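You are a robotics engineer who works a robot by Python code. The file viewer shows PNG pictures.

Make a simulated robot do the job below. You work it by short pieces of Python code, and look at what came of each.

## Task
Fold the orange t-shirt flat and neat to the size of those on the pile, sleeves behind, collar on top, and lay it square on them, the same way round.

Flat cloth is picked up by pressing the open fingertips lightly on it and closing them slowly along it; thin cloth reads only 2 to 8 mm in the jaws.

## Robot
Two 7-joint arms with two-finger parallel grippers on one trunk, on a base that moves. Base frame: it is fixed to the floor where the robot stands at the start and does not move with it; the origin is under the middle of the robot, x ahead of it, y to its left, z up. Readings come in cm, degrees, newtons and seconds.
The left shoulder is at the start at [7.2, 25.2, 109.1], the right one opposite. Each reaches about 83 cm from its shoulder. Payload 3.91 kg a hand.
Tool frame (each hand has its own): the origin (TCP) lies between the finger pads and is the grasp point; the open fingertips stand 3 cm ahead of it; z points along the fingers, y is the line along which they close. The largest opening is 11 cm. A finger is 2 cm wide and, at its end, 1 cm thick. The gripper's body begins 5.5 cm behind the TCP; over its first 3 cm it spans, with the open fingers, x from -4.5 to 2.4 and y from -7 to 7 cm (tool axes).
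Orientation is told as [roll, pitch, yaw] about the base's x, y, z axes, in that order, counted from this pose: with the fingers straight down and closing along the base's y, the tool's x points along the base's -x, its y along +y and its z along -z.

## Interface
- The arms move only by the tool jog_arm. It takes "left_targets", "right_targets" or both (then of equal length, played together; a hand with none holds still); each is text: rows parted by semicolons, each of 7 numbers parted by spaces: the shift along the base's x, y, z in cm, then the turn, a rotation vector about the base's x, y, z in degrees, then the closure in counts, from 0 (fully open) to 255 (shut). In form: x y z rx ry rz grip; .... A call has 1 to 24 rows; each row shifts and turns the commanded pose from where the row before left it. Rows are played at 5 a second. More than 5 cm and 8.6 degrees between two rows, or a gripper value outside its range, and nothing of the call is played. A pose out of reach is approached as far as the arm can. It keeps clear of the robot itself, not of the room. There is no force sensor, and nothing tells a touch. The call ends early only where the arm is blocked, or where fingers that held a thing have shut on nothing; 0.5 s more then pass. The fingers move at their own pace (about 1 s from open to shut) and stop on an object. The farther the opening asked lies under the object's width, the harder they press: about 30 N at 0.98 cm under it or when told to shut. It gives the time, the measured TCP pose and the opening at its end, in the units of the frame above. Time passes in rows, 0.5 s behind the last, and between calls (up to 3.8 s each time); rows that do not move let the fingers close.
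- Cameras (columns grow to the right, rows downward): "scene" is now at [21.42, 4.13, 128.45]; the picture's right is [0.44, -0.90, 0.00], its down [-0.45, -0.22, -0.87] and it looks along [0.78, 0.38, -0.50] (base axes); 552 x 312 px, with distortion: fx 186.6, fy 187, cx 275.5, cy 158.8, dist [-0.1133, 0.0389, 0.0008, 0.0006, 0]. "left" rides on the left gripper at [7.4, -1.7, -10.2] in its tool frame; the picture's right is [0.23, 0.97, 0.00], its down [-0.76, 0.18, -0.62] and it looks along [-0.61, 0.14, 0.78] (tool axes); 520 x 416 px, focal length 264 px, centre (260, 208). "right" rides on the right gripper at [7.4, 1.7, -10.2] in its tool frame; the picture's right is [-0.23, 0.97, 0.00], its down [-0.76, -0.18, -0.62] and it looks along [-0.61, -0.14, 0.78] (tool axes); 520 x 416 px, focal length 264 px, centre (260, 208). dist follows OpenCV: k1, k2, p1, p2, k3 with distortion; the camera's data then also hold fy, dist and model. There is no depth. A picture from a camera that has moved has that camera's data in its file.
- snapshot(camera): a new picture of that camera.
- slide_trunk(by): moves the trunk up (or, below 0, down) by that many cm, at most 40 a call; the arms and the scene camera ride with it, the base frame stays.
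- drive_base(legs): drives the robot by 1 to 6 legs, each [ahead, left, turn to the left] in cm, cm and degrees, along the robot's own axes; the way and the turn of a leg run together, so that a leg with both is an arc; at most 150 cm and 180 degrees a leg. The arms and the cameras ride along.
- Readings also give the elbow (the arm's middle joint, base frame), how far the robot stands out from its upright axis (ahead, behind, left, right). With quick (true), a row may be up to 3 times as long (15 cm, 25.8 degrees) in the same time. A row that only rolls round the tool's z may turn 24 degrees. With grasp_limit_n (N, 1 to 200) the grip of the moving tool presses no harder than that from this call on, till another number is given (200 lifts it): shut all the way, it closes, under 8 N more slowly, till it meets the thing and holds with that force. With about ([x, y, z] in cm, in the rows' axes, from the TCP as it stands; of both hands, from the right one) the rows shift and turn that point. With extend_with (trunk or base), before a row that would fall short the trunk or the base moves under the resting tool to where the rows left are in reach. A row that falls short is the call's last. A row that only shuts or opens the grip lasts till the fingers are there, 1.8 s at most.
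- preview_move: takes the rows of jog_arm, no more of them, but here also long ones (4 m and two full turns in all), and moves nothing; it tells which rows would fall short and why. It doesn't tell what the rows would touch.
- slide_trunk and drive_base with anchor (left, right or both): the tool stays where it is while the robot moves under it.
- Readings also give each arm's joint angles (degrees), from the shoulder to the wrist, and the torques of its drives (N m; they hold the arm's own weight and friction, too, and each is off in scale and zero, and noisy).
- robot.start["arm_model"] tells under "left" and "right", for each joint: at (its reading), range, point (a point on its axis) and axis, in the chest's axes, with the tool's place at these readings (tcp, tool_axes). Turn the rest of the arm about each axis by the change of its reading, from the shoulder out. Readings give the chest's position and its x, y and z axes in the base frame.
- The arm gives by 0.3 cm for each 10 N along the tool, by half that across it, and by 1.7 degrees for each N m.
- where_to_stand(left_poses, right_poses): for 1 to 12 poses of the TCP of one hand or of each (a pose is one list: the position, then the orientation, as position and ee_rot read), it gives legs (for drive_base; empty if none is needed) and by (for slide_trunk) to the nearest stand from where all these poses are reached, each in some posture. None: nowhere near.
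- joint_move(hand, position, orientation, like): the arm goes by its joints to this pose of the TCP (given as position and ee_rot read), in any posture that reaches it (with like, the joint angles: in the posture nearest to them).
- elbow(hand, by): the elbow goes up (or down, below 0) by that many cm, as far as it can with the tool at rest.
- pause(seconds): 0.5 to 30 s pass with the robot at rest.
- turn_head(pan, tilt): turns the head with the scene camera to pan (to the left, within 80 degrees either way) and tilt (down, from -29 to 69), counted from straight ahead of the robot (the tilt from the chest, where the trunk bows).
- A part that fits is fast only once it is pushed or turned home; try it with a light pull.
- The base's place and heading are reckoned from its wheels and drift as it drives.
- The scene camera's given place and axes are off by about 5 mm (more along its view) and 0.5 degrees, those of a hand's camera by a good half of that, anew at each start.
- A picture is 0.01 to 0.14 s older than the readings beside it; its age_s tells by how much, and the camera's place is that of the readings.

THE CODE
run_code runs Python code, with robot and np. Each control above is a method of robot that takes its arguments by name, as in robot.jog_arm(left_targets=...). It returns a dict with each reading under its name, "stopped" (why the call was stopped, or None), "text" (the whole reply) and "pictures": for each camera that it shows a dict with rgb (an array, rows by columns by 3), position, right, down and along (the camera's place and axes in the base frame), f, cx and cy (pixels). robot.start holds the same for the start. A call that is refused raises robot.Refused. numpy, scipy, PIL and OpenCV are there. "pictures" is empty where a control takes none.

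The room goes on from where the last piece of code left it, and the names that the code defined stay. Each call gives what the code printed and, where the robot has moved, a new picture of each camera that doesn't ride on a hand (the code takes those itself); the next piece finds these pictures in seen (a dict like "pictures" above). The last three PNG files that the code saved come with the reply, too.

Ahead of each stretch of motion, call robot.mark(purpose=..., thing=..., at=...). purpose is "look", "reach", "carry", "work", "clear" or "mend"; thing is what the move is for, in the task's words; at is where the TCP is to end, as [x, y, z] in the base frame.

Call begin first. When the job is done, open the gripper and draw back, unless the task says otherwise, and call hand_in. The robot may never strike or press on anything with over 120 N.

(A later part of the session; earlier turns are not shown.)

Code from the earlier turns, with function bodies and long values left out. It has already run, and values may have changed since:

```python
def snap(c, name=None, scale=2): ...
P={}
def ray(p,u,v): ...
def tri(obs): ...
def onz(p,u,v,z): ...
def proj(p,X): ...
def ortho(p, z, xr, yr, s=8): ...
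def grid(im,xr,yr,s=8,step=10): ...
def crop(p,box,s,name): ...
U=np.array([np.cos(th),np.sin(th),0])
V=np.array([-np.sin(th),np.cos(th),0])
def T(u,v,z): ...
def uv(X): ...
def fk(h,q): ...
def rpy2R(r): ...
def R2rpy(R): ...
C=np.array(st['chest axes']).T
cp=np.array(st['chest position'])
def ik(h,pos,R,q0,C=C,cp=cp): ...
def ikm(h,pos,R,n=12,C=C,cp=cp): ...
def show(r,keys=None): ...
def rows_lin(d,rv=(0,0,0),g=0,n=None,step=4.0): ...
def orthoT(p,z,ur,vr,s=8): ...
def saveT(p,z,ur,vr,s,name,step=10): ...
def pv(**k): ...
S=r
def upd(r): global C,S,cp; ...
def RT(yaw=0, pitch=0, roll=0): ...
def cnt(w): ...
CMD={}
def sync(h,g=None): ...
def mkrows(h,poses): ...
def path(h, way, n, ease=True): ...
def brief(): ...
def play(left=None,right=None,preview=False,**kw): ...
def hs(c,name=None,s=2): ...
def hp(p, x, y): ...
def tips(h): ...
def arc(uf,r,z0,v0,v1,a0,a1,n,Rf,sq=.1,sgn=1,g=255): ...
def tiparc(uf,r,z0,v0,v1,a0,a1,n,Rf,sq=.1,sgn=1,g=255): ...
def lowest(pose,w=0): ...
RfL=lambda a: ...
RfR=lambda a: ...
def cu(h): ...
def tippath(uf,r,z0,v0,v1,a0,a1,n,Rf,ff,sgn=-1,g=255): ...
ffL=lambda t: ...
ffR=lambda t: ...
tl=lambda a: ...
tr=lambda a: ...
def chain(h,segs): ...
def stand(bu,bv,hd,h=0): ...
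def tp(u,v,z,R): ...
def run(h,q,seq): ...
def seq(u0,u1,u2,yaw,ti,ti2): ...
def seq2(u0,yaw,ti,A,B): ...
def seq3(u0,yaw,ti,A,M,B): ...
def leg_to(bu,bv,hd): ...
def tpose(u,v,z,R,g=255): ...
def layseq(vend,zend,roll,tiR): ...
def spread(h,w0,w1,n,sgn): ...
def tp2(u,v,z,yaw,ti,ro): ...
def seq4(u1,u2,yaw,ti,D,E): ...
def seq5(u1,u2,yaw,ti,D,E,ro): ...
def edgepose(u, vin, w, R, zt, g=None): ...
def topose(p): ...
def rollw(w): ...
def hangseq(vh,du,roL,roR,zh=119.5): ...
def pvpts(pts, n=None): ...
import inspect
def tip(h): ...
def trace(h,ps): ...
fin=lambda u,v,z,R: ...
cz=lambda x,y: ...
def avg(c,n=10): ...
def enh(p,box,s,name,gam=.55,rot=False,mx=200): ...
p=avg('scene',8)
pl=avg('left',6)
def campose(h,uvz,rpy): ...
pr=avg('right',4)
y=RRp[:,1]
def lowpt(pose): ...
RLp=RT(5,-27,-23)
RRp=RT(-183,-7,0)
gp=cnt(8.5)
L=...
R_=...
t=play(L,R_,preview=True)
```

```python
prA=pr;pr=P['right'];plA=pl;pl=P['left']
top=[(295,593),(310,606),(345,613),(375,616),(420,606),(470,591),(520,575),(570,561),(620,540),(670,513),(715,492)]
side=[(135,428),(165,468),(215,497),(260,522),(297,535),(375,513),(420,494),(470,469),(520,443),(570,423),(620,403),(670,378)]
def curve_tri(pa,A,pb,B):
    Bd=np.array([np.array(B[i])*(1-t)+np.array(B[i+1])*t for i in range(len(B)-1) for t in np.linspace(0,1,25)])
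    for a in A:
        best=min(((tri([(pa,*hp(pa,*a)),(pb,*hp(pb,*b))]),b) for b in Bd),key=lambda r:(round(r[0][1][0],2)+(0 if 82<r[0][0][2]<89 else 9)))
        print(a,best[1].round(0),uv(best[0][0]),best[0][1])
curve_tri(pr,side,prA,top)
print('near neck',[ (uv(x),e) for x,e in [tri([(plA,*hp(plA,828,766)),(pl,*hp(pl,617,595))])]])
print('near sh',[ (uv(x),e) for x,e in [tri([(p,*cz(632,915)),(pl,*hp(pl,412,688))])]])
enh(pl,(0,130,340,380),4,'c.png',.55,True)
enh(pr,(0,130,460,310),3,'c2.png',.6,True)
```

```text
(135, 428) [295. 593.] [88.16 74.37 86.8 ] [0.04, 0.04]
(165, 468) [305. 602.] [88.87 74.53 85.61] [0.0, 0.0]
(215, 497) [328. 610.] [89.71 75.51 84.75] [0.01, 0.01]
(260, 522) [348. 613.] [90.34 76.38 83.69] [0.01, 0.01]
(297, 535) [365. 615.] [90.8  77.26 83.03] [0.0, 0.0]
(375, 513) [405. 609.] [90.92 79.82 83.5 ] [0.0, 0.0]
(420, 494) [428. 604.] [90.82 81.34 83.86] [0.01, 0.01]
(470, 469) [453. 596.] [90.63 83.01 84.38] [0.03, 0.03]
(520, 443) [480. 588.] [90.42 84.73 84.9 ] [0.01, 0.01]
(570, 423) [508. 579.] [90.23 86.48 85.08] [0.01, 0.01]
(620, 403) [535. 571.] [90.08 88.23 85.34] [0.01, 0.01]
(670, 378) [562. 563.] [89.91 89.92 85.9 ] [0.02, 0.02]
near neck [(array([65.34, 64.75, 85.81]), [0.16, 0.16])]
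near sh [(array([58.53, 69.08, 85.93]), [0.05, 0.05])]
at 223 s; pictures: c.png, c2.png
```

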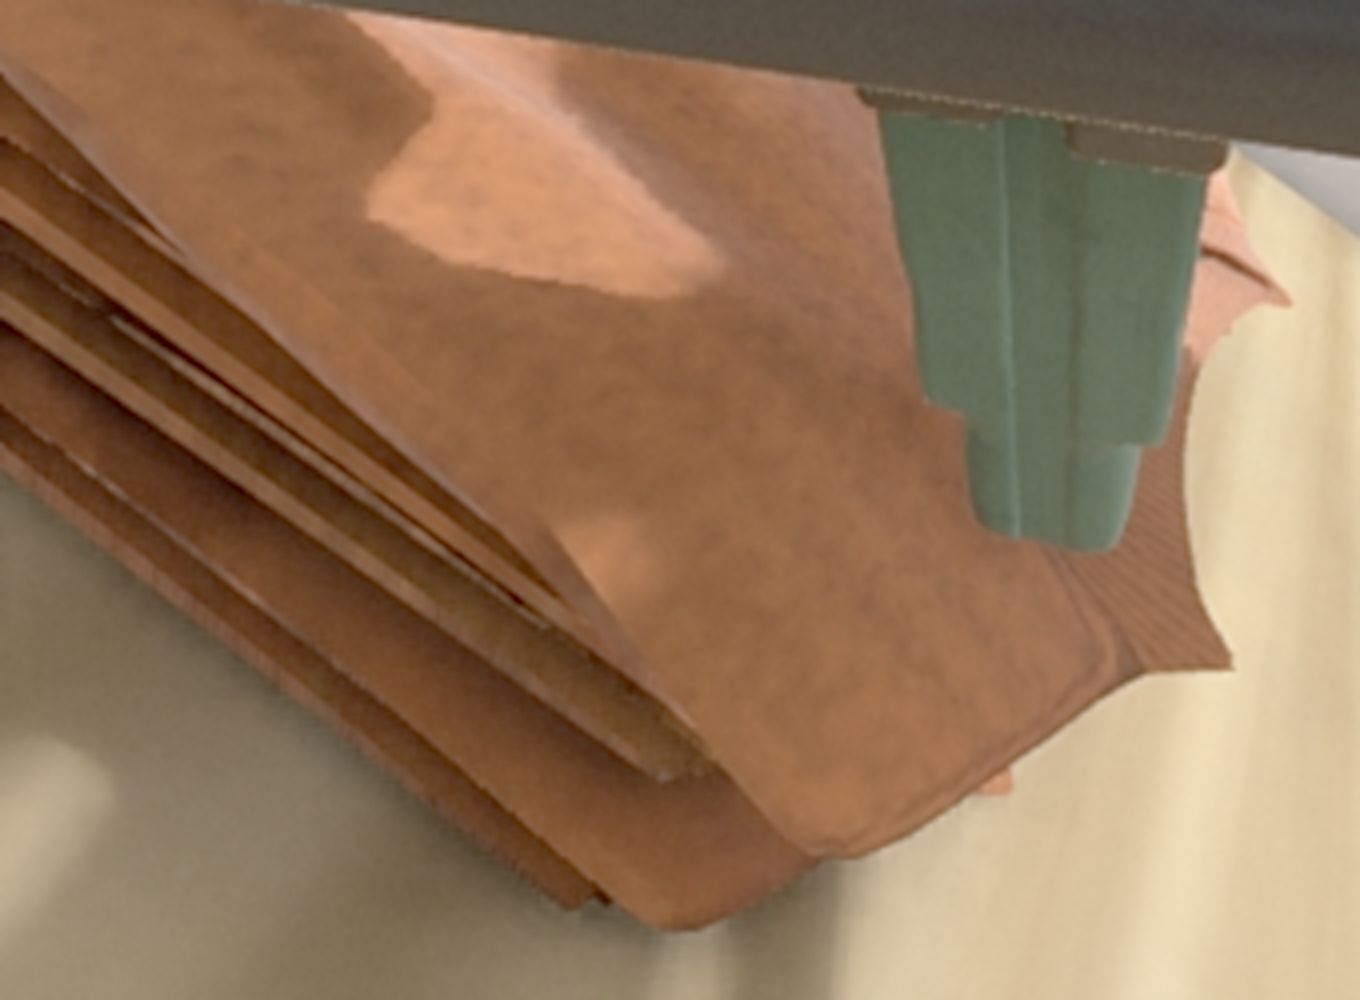

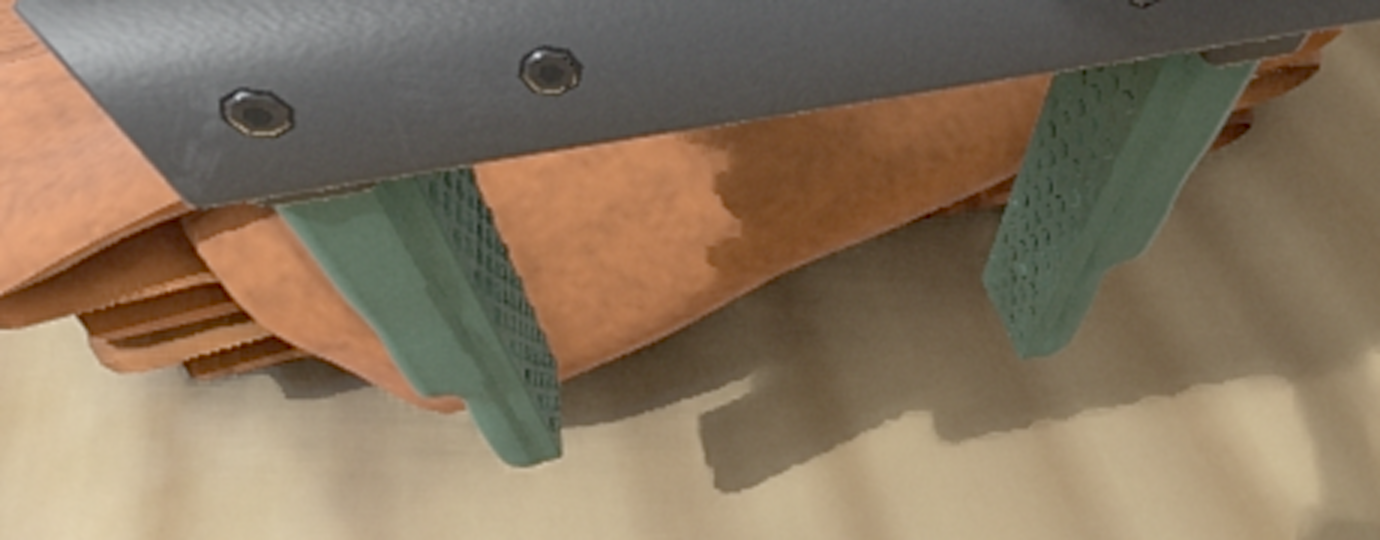

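```python
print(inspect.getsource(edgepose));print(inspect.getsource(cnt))
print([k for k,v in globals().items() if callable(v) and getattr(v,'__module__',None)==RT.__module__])
saveT(pl,86.2,(54,80),(60,85),36,'t.png',2)
saveT(prA,86,(76,94),(60,82),44,'t2.png',2)
```

```text
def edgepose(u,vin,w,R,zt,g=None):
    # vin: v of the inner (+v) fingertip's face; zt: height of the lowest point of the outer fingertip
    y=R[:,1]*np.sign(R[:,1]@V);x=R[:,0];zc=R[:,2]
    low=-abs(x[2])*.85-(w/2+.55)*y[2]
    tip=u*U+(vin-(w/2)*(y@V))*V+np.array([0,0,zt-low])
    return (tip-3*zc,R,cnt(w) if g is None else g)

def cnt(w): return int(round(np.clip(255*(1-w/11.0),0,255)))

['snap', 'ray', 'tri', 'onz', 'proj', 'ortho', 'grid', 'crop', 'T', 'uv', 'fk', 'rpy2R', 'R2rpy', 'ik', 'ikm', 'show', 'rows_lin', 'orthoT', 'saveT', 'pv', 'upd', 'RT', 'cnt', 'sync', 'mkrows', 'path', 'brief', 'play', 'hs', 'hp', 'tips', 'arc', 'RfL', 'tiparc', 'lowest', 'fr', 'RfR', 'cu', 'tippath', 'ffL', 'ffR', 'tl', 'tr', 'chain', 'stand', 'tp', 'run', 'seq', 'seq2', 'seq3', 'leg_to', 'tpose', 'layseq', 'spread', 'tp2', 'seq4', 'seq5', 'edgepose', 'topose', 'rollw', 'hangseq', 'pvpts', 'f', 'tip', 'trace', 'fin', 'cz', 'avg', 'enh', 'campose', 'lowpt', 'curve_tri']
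at 223 s; pictures: t.png, t2.png
```

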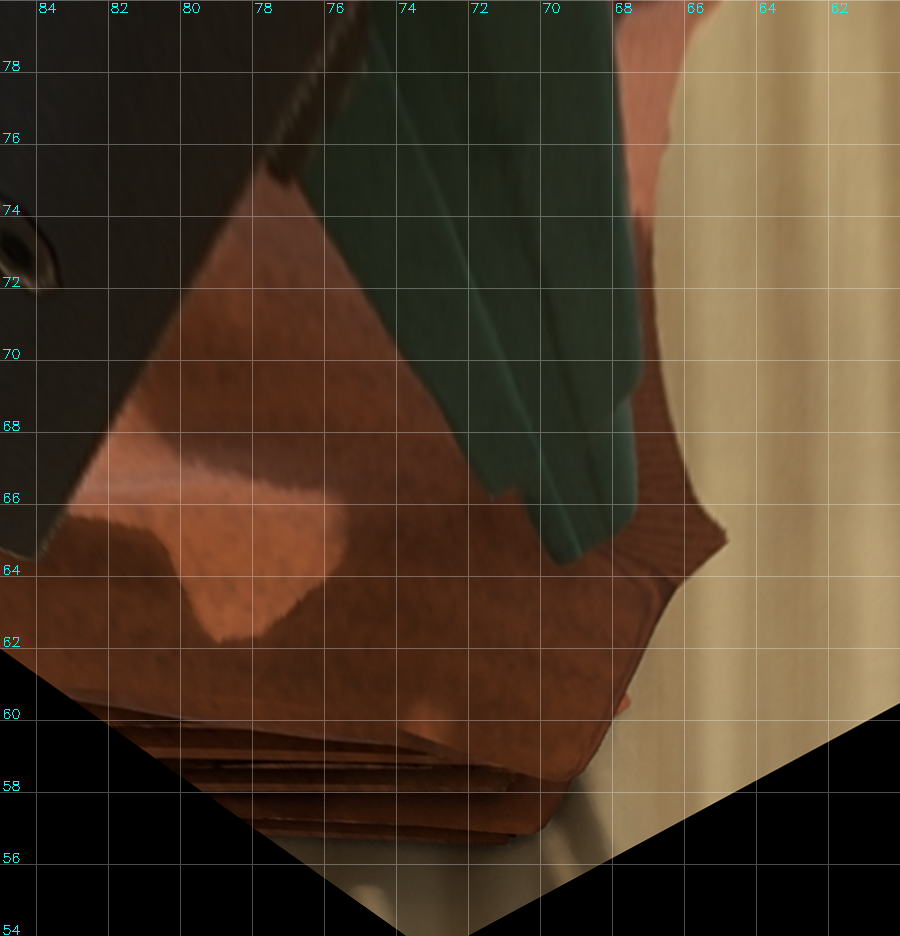

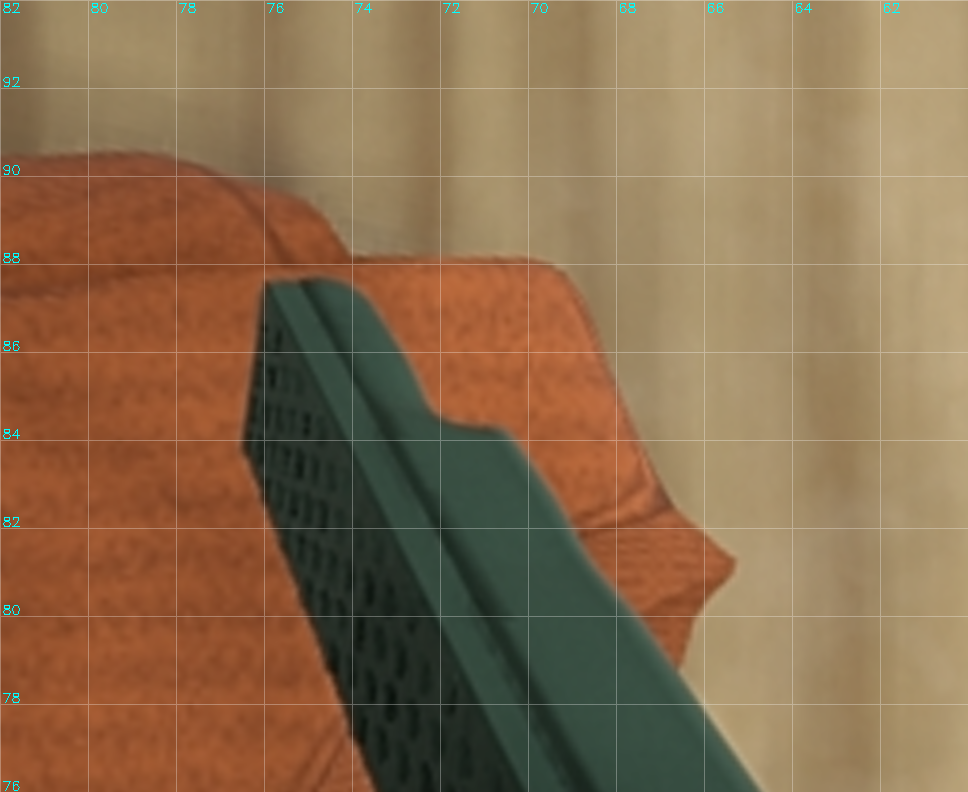

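```python
def edge2(pin,n,w,R,zt,g=None):
    # pin: (u,v) of the inner fingertip's face; n: inward direction (u,v); zt: lowest point of the outer fingertip
    N=n[0]*U+n[1]*V;y=R[:,1]*np.sign(R[:,1]@N);x=R[:,0];zc=R[:,2]
    low=-abs(x[2])*.85-(w/2+.55)*y[2]
    tipc=pin[0]*U+pin[1]*V-(w/2)*np.array([y[0],y[1],0])+np.array([0,0,zt-low])
    return (uv(tipc-3*zc),R,cnt(w) if g is None else g)
def inner_z(way,n,w):
    R=way[1];N=n[0]*U+n[1]*V;y=R[:,1]*np.sign(R[:,1]@N)
    return round(float(way[0][2]+3*R[2,2]+(w/2+.3)*y[2]-abs(R[2,0])*.85),2)
nR=(-.39,.92)
for pit,rol in[(-5,-6),(-3,-6),(0,-6),(0,-4)]:
    R=RT(-157,pit,rol);w_=edge2((84.0,71.0),nR,5,R,85.8);print(pit,rol,w_[0],inner_z(w_,nR,5),ik('right',T(*w_[0]),R,np.array(S['right_joint angles'],float),C,cp))
RRs=RT(-157,-3,-7)
ws=edge2((84.0,71.0),nR,5,RRs,88.3)
R_=chain('right',[([tpose(92.4,82.5,89.5,RRp,gp),tpose(88,74,90.8,RT(-165,-4,-4),cnt(6)),ws],10,True)])
for pit,rol in[(-20,-12),(-20,-18),(-24,-15)]:
    RLe=RT(100,pit,rol)
    L=chain('left',[([tpose(63.8,70.5,90.5,RT(12,-27,-23),255),tpose(64.5,78,93.5,RT(70,-22,-18),cnt(5)),tpose(65,80,92,RLe,cnt(7))],16,False)])
    L2=chain('left',[([tpose(63.8,70.5,90.5,RT(12,-27,-23),255),tpose(64.5,78,93.5,RT(70,-22,-18),cnt(5)),tpose(65,80,92,RLe,cnt(7))],16,False),([tpose(66,80,86.5,RLe,cnt(7))],3,False),([tpose(61,79.5,87,RLe,255)],3,False)])
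    print(pit,rol,play(L2,preview=True));trace('left',[L2[15],L2[18],L2[-1]])
print(play(None,R_,preview=True));trace('right',R_[1::2])
```

```text
-5 -6 [84.71 69.03 88.41] 85.04 (array([124.1,  65.2, -98.7,  92.6, -94.9,  89.4,  53.6]), np.float64(0.0))
-3 -6 [84.82 69.03 88.43] 85.12 (array([123.9,  64.8, -98.4,  90.7, -93. ,  90. ,  52.1]), np.float64(0.0))
0 -6 [84.98 69.02 88.52] 85.23 (array([123.5,  64.1, -97.8,  87.8, -90.1,  91. ,  50. ]), np.float64(0.0))
0 -4 [84.98 68.91 88.62] 85.42 (array([123.3,  65.4, -97.2,  88.8, -89.8,  89.5,  49.7]), np.float64(0.0))
-20 -12 every row is in reach
l tip [65. 80. 92.] [123. -12. -88.  71. -90.  69. -44.] 0.0 el [ 30.  99. 111.] wr [ 57.  84. 112.] low 96.6
l tip [66.  80.  86.5] [118. -14. -92.  67. -93.  65. -46.] 0.0 el [ 31.  98. 108.] wr [ 58.  84. 107.] low 91.1
l tip [61.  79.5 87. ] [119.  -6. -92.  84. -96.  65. -36.] 0.0 el [ 28. 102. 109.] wr [ 53.  84. 107.] low 91.6
-20 -18 every row is in reach
l tip [65. 80. 92.] [121. -10. -87.  70. -86.  67. -46.] 0.0 el [ 30. 100. 110.] wr [ 57.  86. 112.] low 96.1
l tip [66.  80.  86.5] [116. -12. -90.  66. -88.  63. -49.] 0.0 el [ 30.  99. 107.] wr [ 58.  86. 106.] low 90.6
l tip [61.  79.5 87. ] [117.  -4. -91.  83. -92.  62. -39.] 0.0 el [ 28. 102. 108.] wr [ 53.  86. 107.] low 91.1
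-24 -15 every row is in reach
l tip [65. 80. 92.] [120.  -9. -86.  75. -93.  65. -41.] 0.0 el [ 29. 100. 110.] wr [ 56.  85. 111.] low 95.7
l tip [66.  80.  86.5] [116. -11. -90.  72. -96.  61. -43.] 0.0 el [ 30.  99. 107.] wr [ 57.  85. 106.] low 90.2
l tip [61.  79.5 87. ] [ 117.   -3.  -91.   88. -100.   62.  -34.] 0.0 el [ 27. 103. 107.] wr [ 52.  85. 106.] low 90.7
every row is in reach
r tip [92.4 82.8 88.6] [124.  38. -96.  50. -92.  86.  64.] 0.0 el [ 72.  57. 111.] wr [ 90.  83. 110.] low 96.4
r tip [90.8 79.4 90. ] [126.  46. -96.  62. -91.  89.  62.] 0.0 el [ 73.  53. 112.] wr [ 89.  80. 112.] low 97.8
r tip [88.5 75.  90.6] [128.  54. -97.  75. -91.  93.  57.] 0.0 el [ 74.  48. 112.] wr [ 87.  76. 113.] low 98.3
r tip [86.4 71.3 89.3] [128.  60. -98.  84. -91.  94.  54.] 0.0 el [ 73.  45. 111.] wr [ 85.  73. 111.] low 96.9
r tip [85.  68.7 87.9] [127.  64. -98.  90. -92.  94.  52.] 0.0 el [ 73.  42. 111.] wr [ 84.  71. 110.] low 95.4
at 223 s; pictures: scene
```

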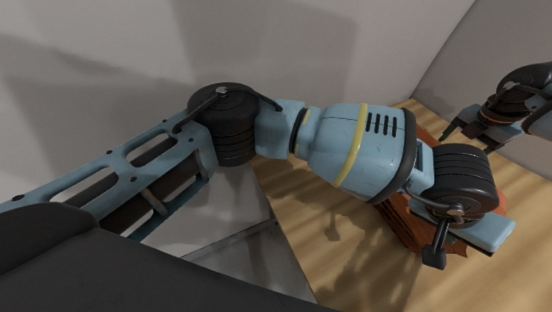

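```python
RRs=RT(-157,2,5);RLe=RT(100,-20,-14)
ws=edge2((84.0,71.0),nR,5,RRs,88.3);print(inner_z(ws,nR,5))
R_=chain('right',[([tpose(92.4,82.5,89.8,RRp,gp),tpose(88,74,91,RT(-165,-1,2),cnt(6)),ws],14,True)])
L=chain('left',[([tpose(63.8,70.5,90.5,RT(12,-27,-23),255),tpose(64.5,78,93.5,RT(70,-22,-18),cnt(5)),tpose(65,80,93,RLe,cnt(7))],14,False)])
t=play(L,R_,preview=True);print(t)
if t.startswith('every'):
    robot.mark(purpose='mend',thing='orange t-shirt',at=[float(x) for x in R_[-1][0]])
    r=play(L,R_);brief()
    hs('scene','s0.png'); hs('left','l0.png'); hs('right','r0.png')
```

```text
88.84
every row is in reach
left uvz [63.91 80.77 95.78] cmd [63.97 80.68 95.74] rot [-17.4, 17.1, 117.8] w 6.93 q [122.8, -11.5, -84.9, 70.6, -89.3, 70.9, -44.6] tq [18.64, -0.31, 8.12, 0.08, 0.01, -0.52, 0.02] el [ 30.06  99.15 110.38]
right uvz [84.99 68.49 91.57] cmd [85.08 68.45 91.57] rot [-5.2, 0.4, -139.1] w 5.19 q [127.1, 70.6, -95.8, 91.5, -84.6, 86.3, 46.9] tq [11.4, -1.38, 7.57, 0.06, 0.01, -0.03, 0.09] el [ 72.27  38.96 110.21]
t 226.7 stopped None base [16.44 58.77] 67.2
at 227 s; pictures: scene, s0.png, l0.png, r0.png
```

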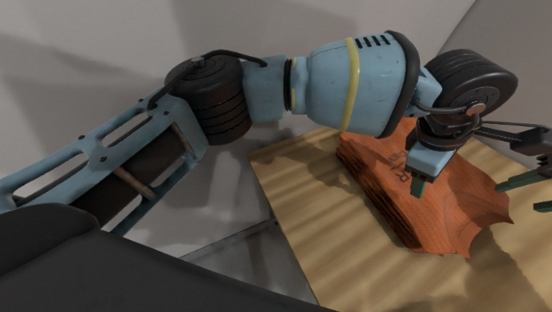

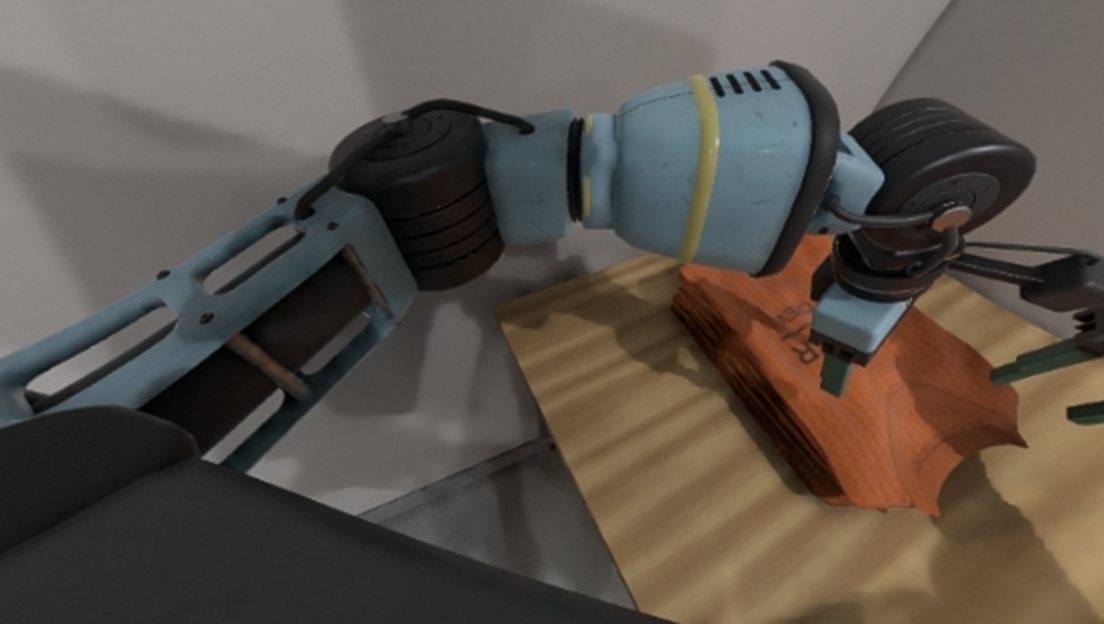

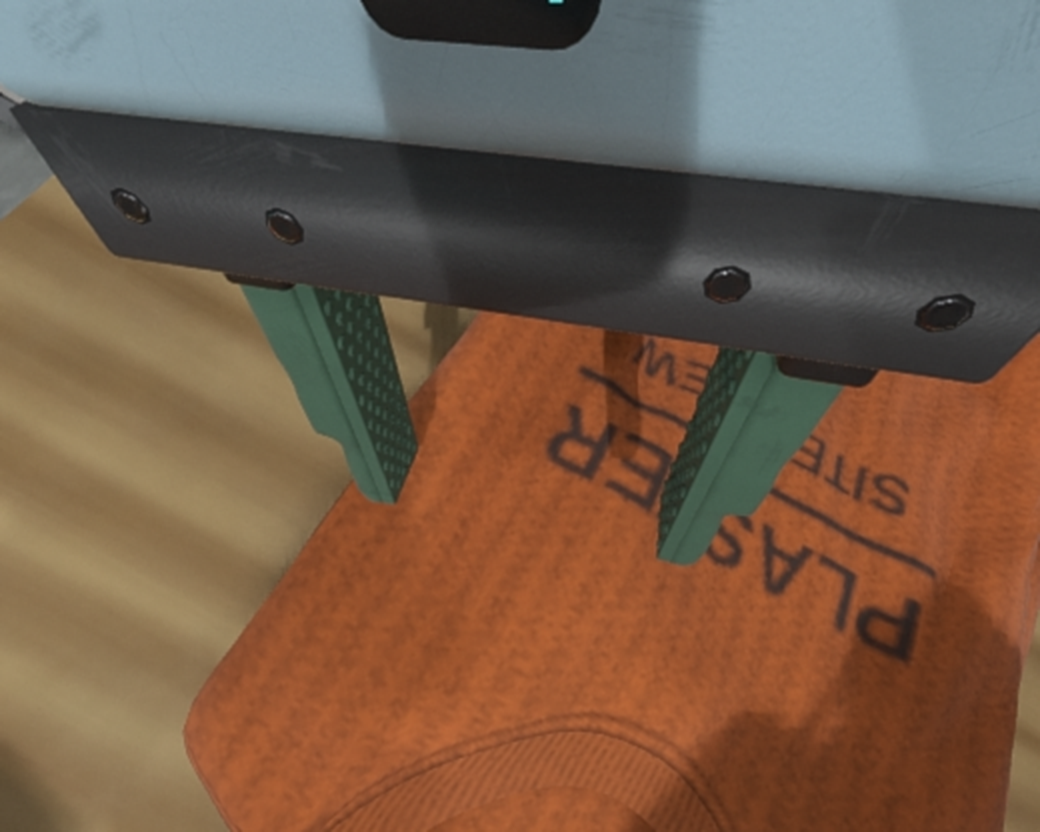

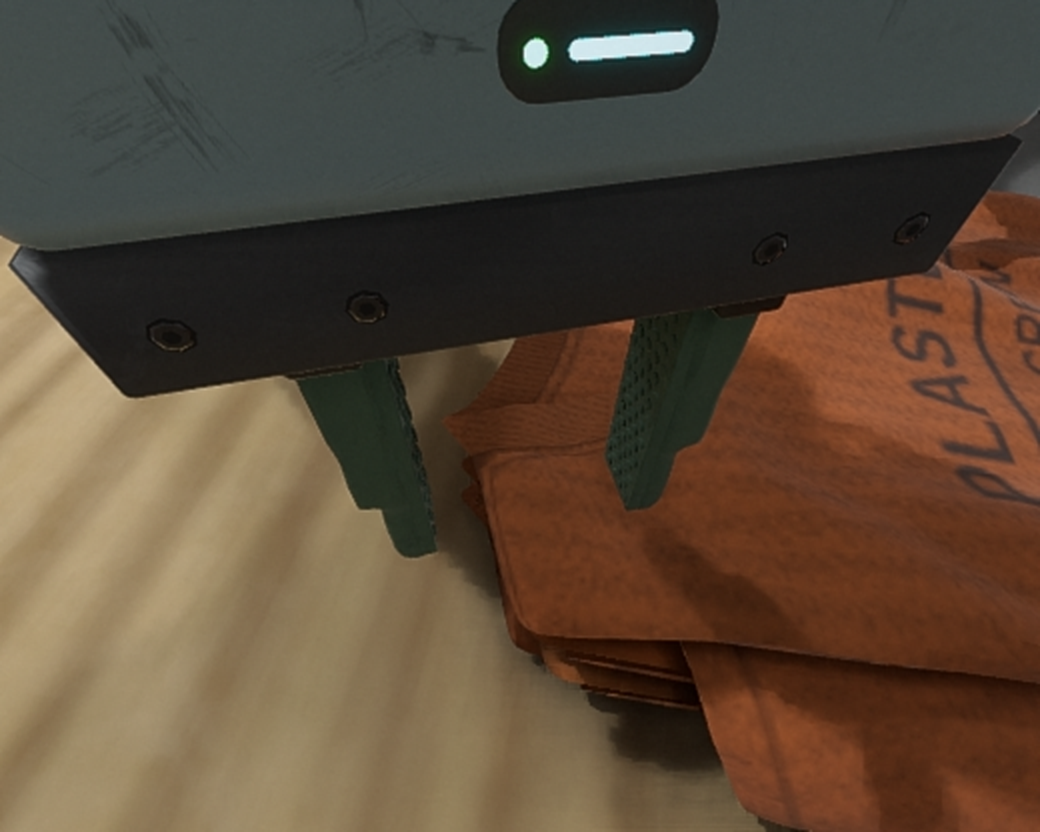

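```python
prB=pr;pr=P['right'];plB=pl;pl=P['left']
for k,o in {'far neck':[(prA,*hp(prA,118,501)),(pr,*hp(pr,444,419))],'seam/neck':[(prA,*hp(prA,150,523)),(pr,*hp(pr,478,458))],'far sh':[(prA,*hp(prA,207,606)),(pr,*hp(pr,532,634))],'hem meets':[(prA,*hp(prA,293,593)),(pr,*hp(pr,682,643))],
 'line far':[(prA,*hp(prA,499,446)),(pl,*hp(pl,936,577))],'P':[(prA,*hp(prA,430,450)),(pr,*hp(pr,975,494))]}.items():
    x,e=tri(o);print(k,uv(x),e)
enh(pr,(200,180,420,416),5,'c.png',.55,True)
saveT(pr,86.2,(76,94),(60,82),44,'t2.png',2)
```

```text
far neck [81.09 65.5  86.44] [0.05, 0.05]
seam/neck [82.66 67.13 86.65] [0.07, 0.07]
far sh [87.91 69.75 86.66] [0.11, 0.11]
hem meets [87.81 74.11 86.93] [0.37, 0.37]
line far [82.31 87.05 88.96] [0.12, 0.12]
P [81.57 83.16 88.37] [0.17, 0.17]
at 227 s; pictures: c.png, t2.png
```

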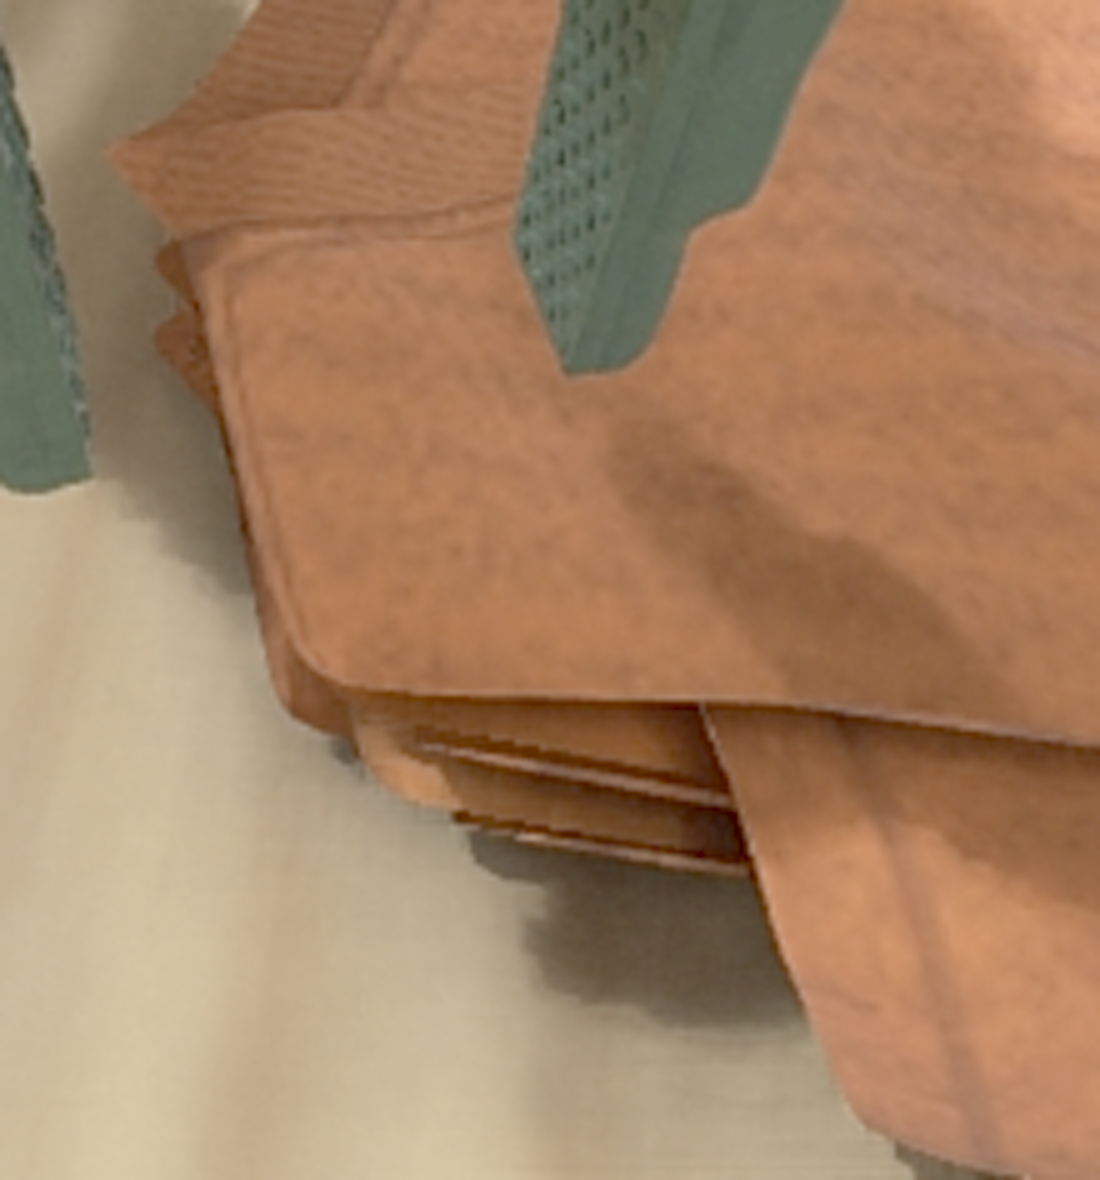

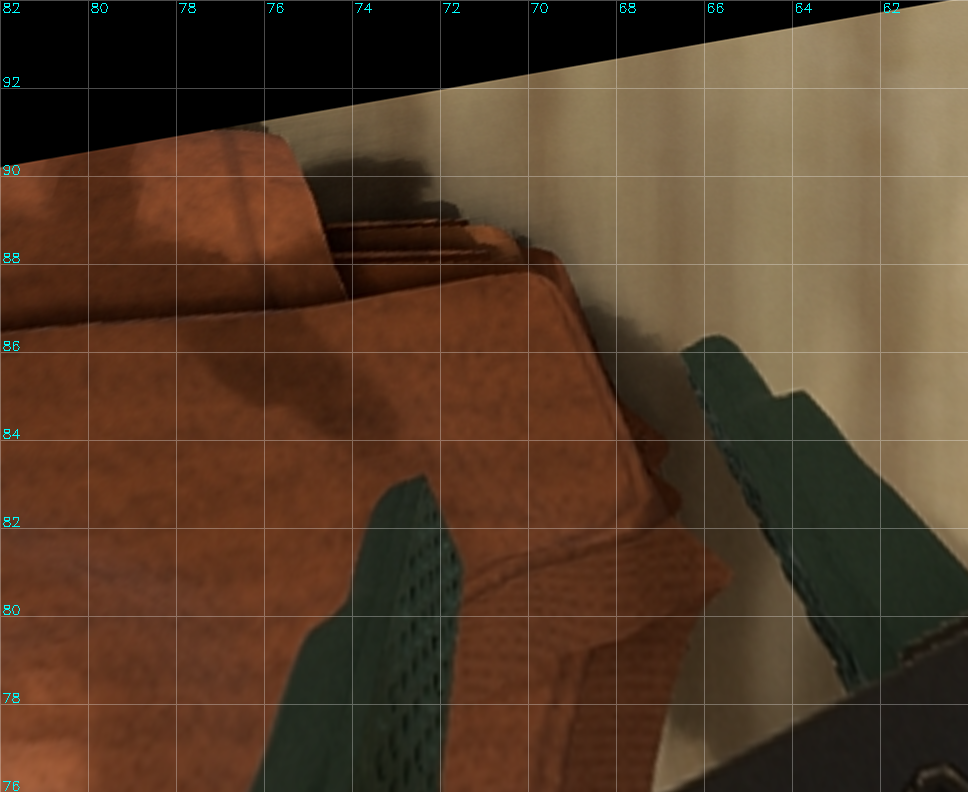

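```python
def pinch(h,pin,n,w,R,zt,nd=3,nc=7,fix=.5,dz=0):
    # come down, then close; fix: share of the closing made by the outer finger
    segs=[([edge2(pin,n,w,R,zt)],nd,True)]
    for k in range(1,nc+1):
        wk=w+(0.7-w)*k/nc;d=(w-wk)*(1-fix)
        segs.append(([edge2((pin[0]-n[0]*d,pin[1]-n[1]*d),n,wk,R,zt+dz*k/nc,255 if k==nc else None)],1,False))
    return chain(h,segs)
R_=pinch('right',(83.9,71.3),nR,5,RRs,86.15)
R_.append((R_[-1][0]+np.array([0,0,.05]),R_[-1][1],255))
print([ (uv(a[0]).round(2).tolist(),round(a[2])) for a in R_]);print(play(None,R_,preview=True))
robot.mark(purpose='mend',thing='orange t-shirt',at=[float(x) for x in R_[-1][0]])
r=play(None,R_);brief()
hs('scene','s0.png'); hs('left','l0.png'); hs('right','r0.png')
```

```text
[([85.05, 68.54, 90.92], 139), ([85.01, 68.66, 90.06], 139), ([84.98, 68.75, 89.42], 139), ([84.98, 68.75, 89.4], 153), ([84.98, 68.75, 89.37], 168), ([84.98, 68.75, 89.34], 182), ([84.98, 68.74, 89.31], 196), ([84.98, 68.74, 89.28], 210), ([84.98, 68.74, 89.25], 225), ([84.98, 68.74, 89.22], 255), ([84.98, 68.74, 89.27], 255)]
every row is in reach
left uvz [63.95 80.76 95.78] cmd [63.97 80.68 95.74] rot [-17.4, 17.1, 117.6] w 6.93 q [122.8, -11.6, -84.9, 70.4, -89.3, 70.9, -44.8] tq [18.34, 0.41, 8.01, 0.02, -0.02, -0.57, 0.08] el [ 30.12  99.02 110.41]
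right uvz [84.93 68.86 89.37] cmd [84.98 68.74 89.27] rot [-5.6, 0.4, -139.0] w 0.36 q [124.4, 70.2, -96.1, 91.2, -85.1, 83.2, 46.7] tq [10.79, 0.7, 6.1, -0.44, -0.35, 0.12, 0.13] el [ 72.37  39.28 109.5 ]
t 235.0 stopped None base [16.44 58.77] 67.2
at 235 s; pictures: scene, s0.png, l0.png, r0.png
```

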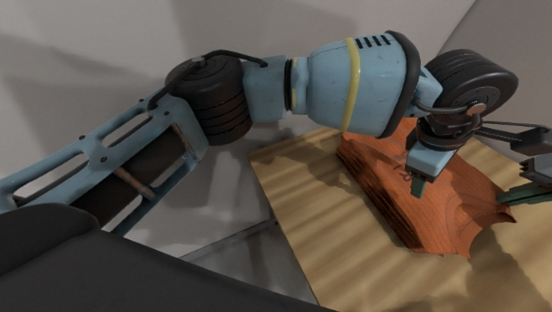

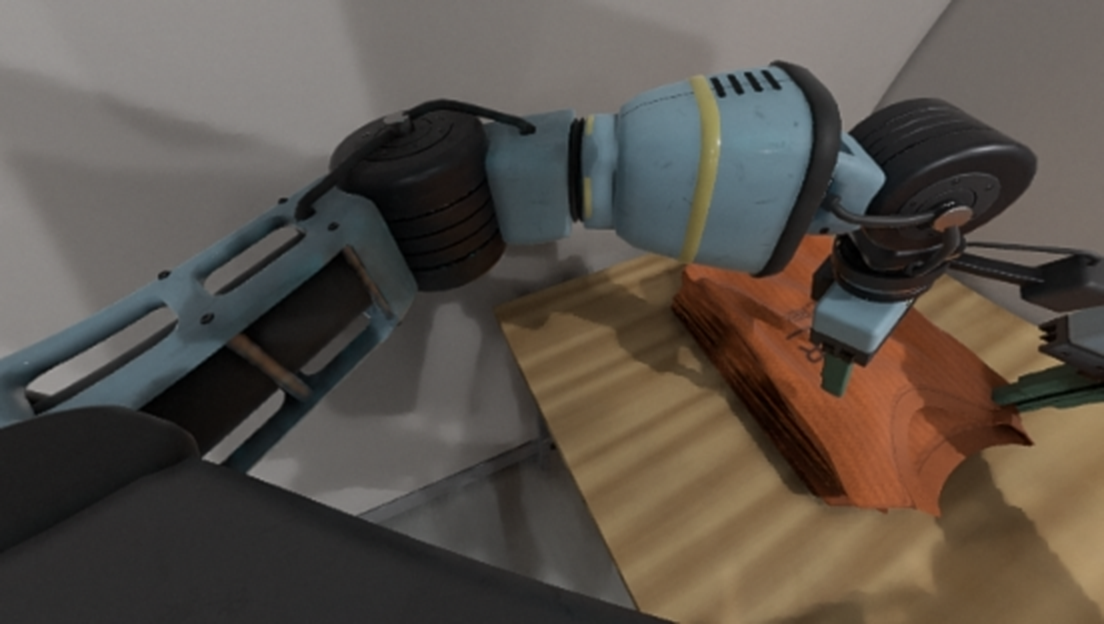

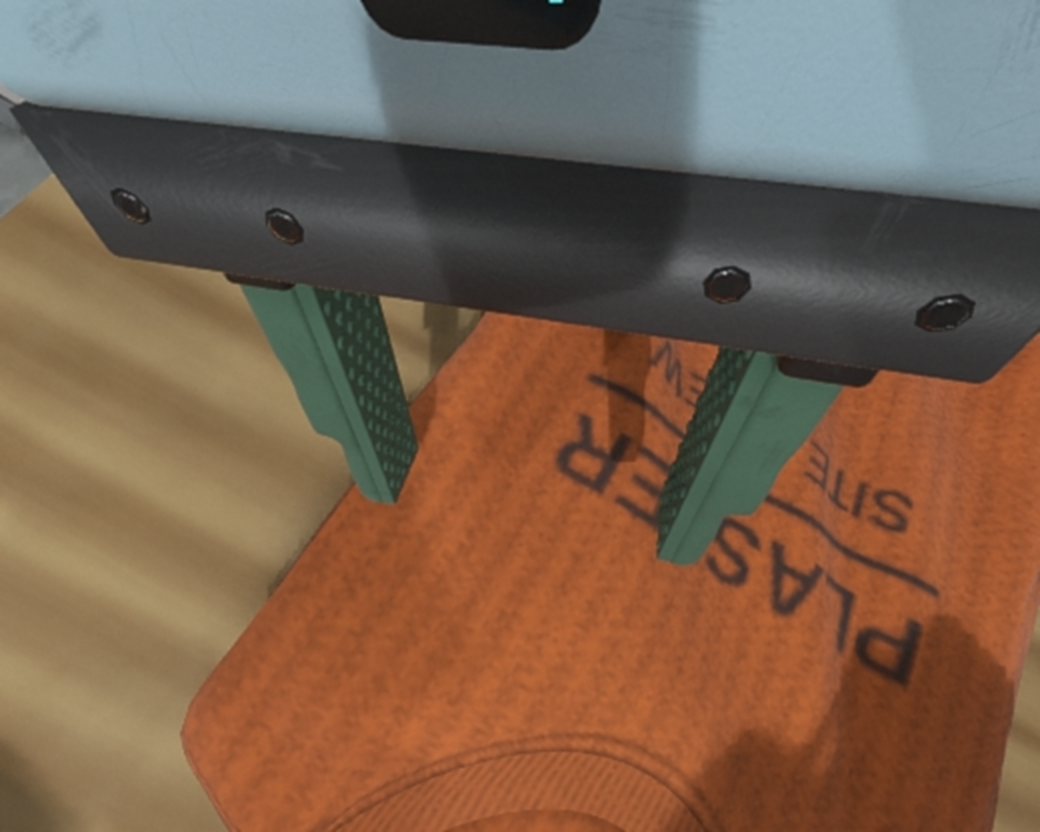

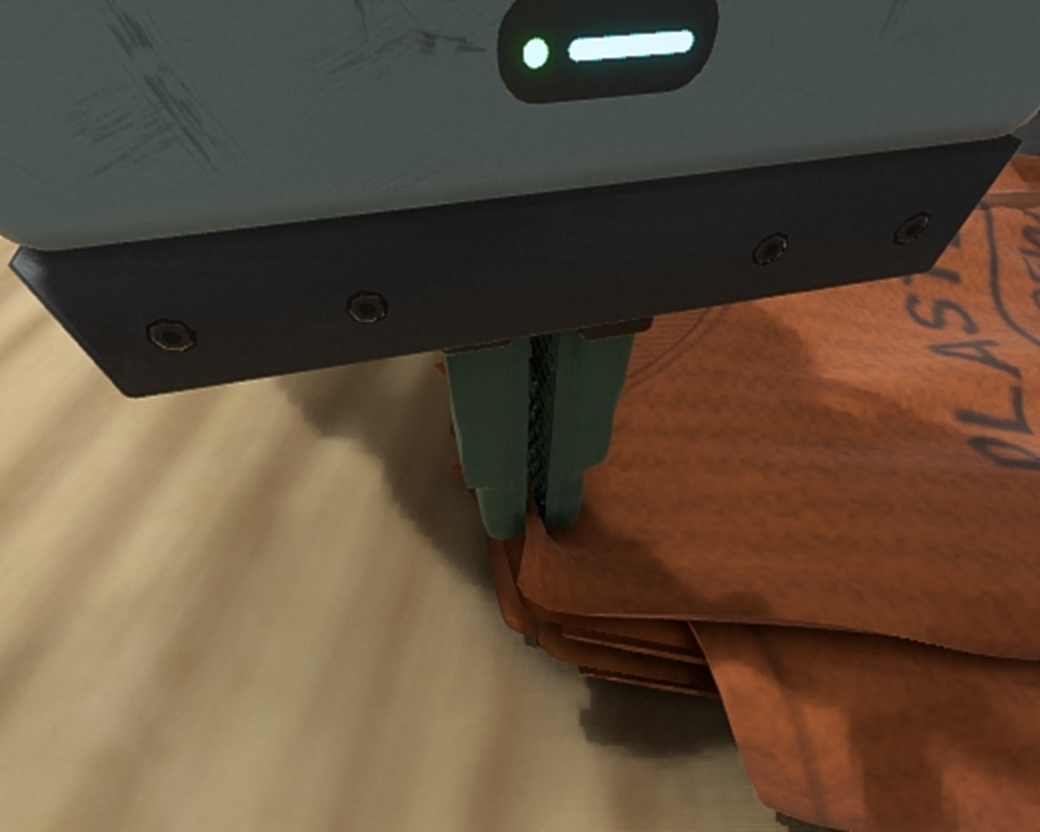

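```python
c0=uv(CMD['right']['p'])
RRs2=RT(-149,-2,4)
R_=path('right',[(c0+[.8,.1,1.0],RRs,255),(c0+[5.0,1.5,1.5],RRs2,255)],8)
print(play(None,R_,preview=True))
robot.mark(purpose='mend',thing='orange t-shirt',at=[float(x) for x in R_[-1][0]])
r=play(None,R_);brief()
hs('scene','s0.png'); hs('left','l0.png'); hs('right','r0.png')
```

```text
every row is in reach
left uvz [63.97 80.75 95.77] cmd [63.97 80.68 95.74] rot [-17.4, 17.1, 117.6] w 6.93 q [122.8, -11.6, -84.9, 70.4, -89.3, 70.9, -44.8] tq [18.27, 0.8, 8.18, 0.11, -0.01, -0.62, 0.08] el [ 30.12  99.02 110.41]
right uvz [89.98 70.34 90.77] cmd [89.98 70.24 90.77] rot [-2.2, 3.7, -131.3] w 0.33 q [125.0, 63.9, -95.1, 78.8, -88.1, 85.0, 33.1] tq [12.87, 0.34, 6.94, -0.28, -0.34, -0.28, 0.15] el [ 73.18  42.75 109.92]
t 237.0 stopped None base [16.44 58.78] 67.2
at 238 s; pictures: scene, s0.png, l0.png, r0.png
```

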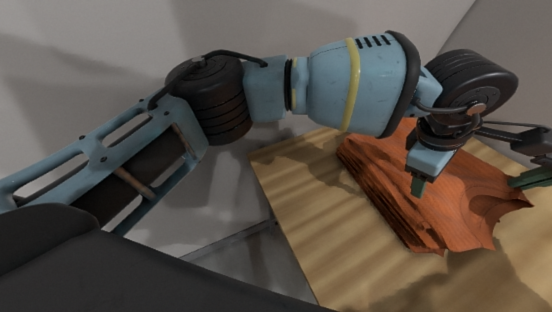

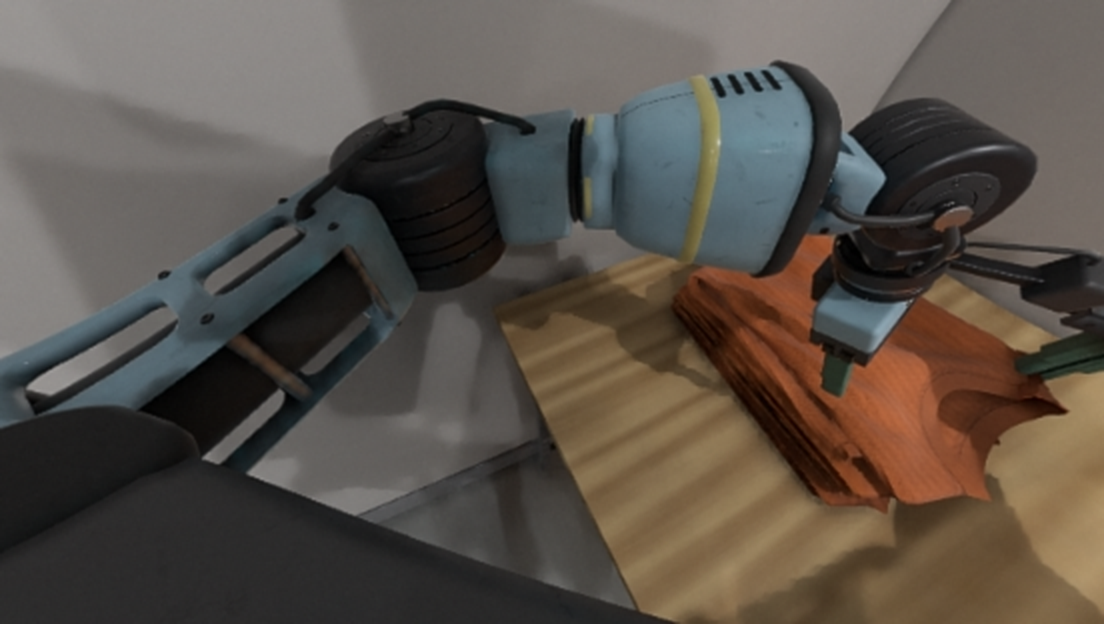

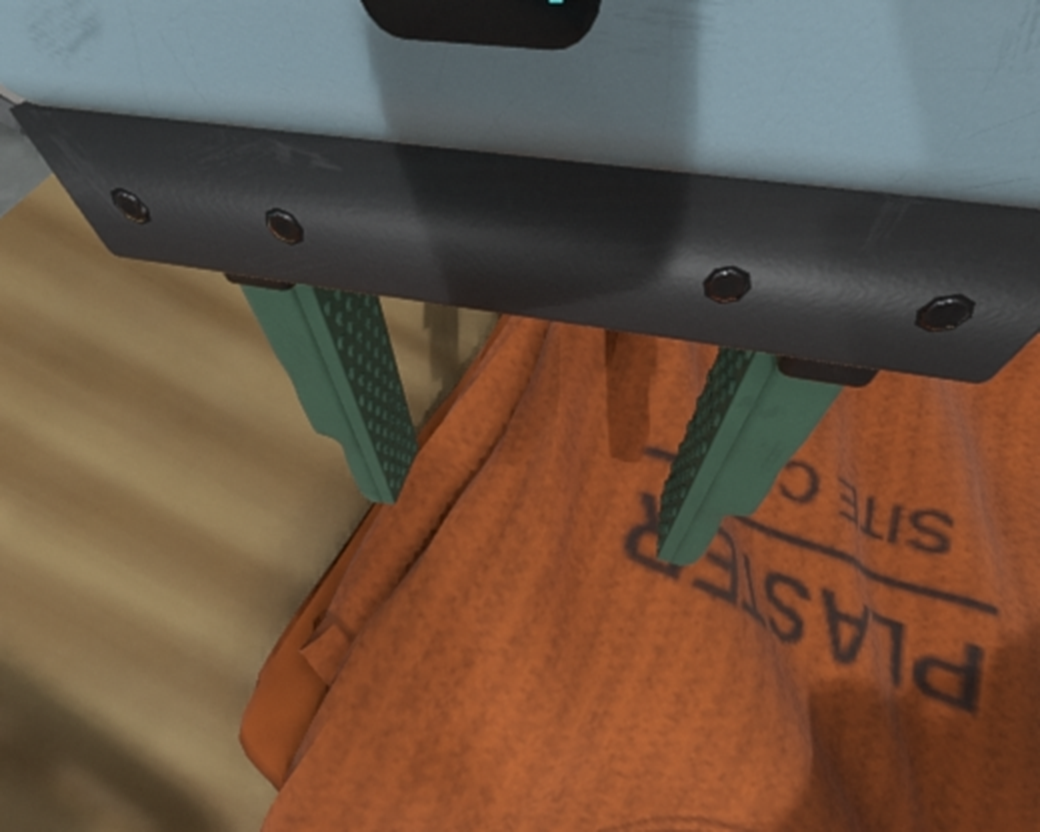

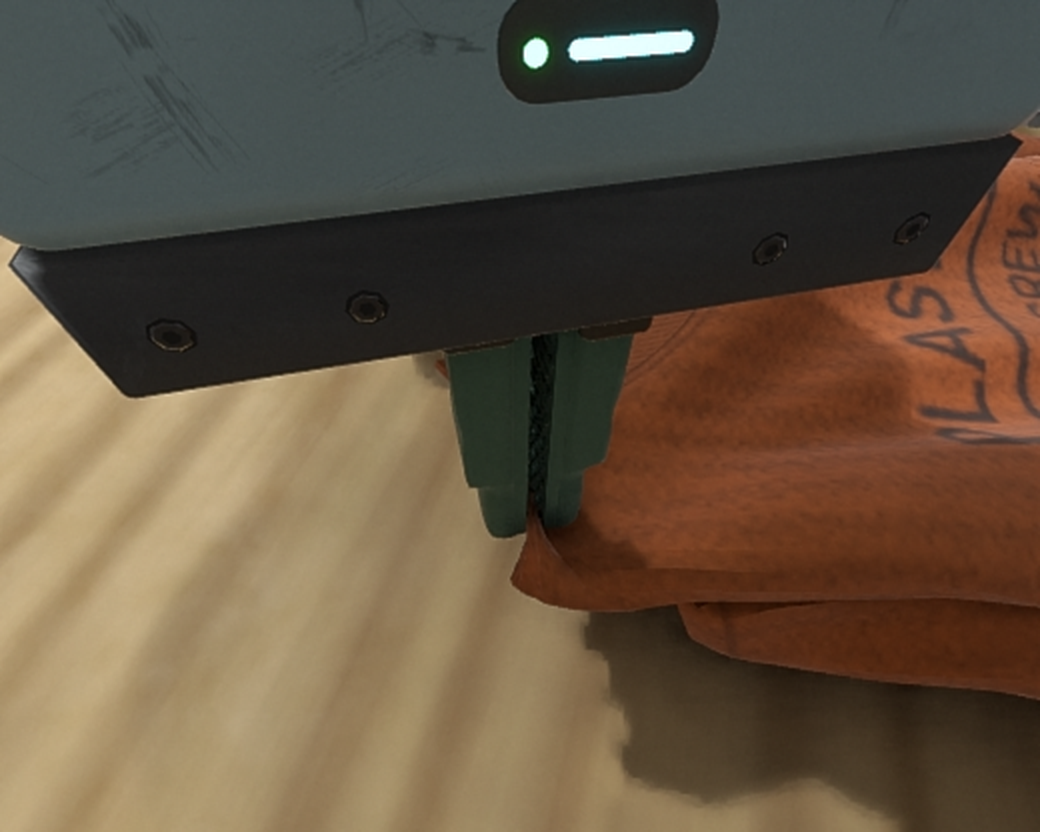

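```python
p=avg('scene',6);pl=avg('left',4);pr=P['right']
saveT(pl,86.5,(54,90),(62,100),28,'t.png',2)
enh(p,(330,110,552,280),6,'c.png',.6)
enh(pl,(100,140,330,416),4,'c2.png',.7,True)
```

```text
at 238 s; pictures: t.png, c.png, c2.png
```

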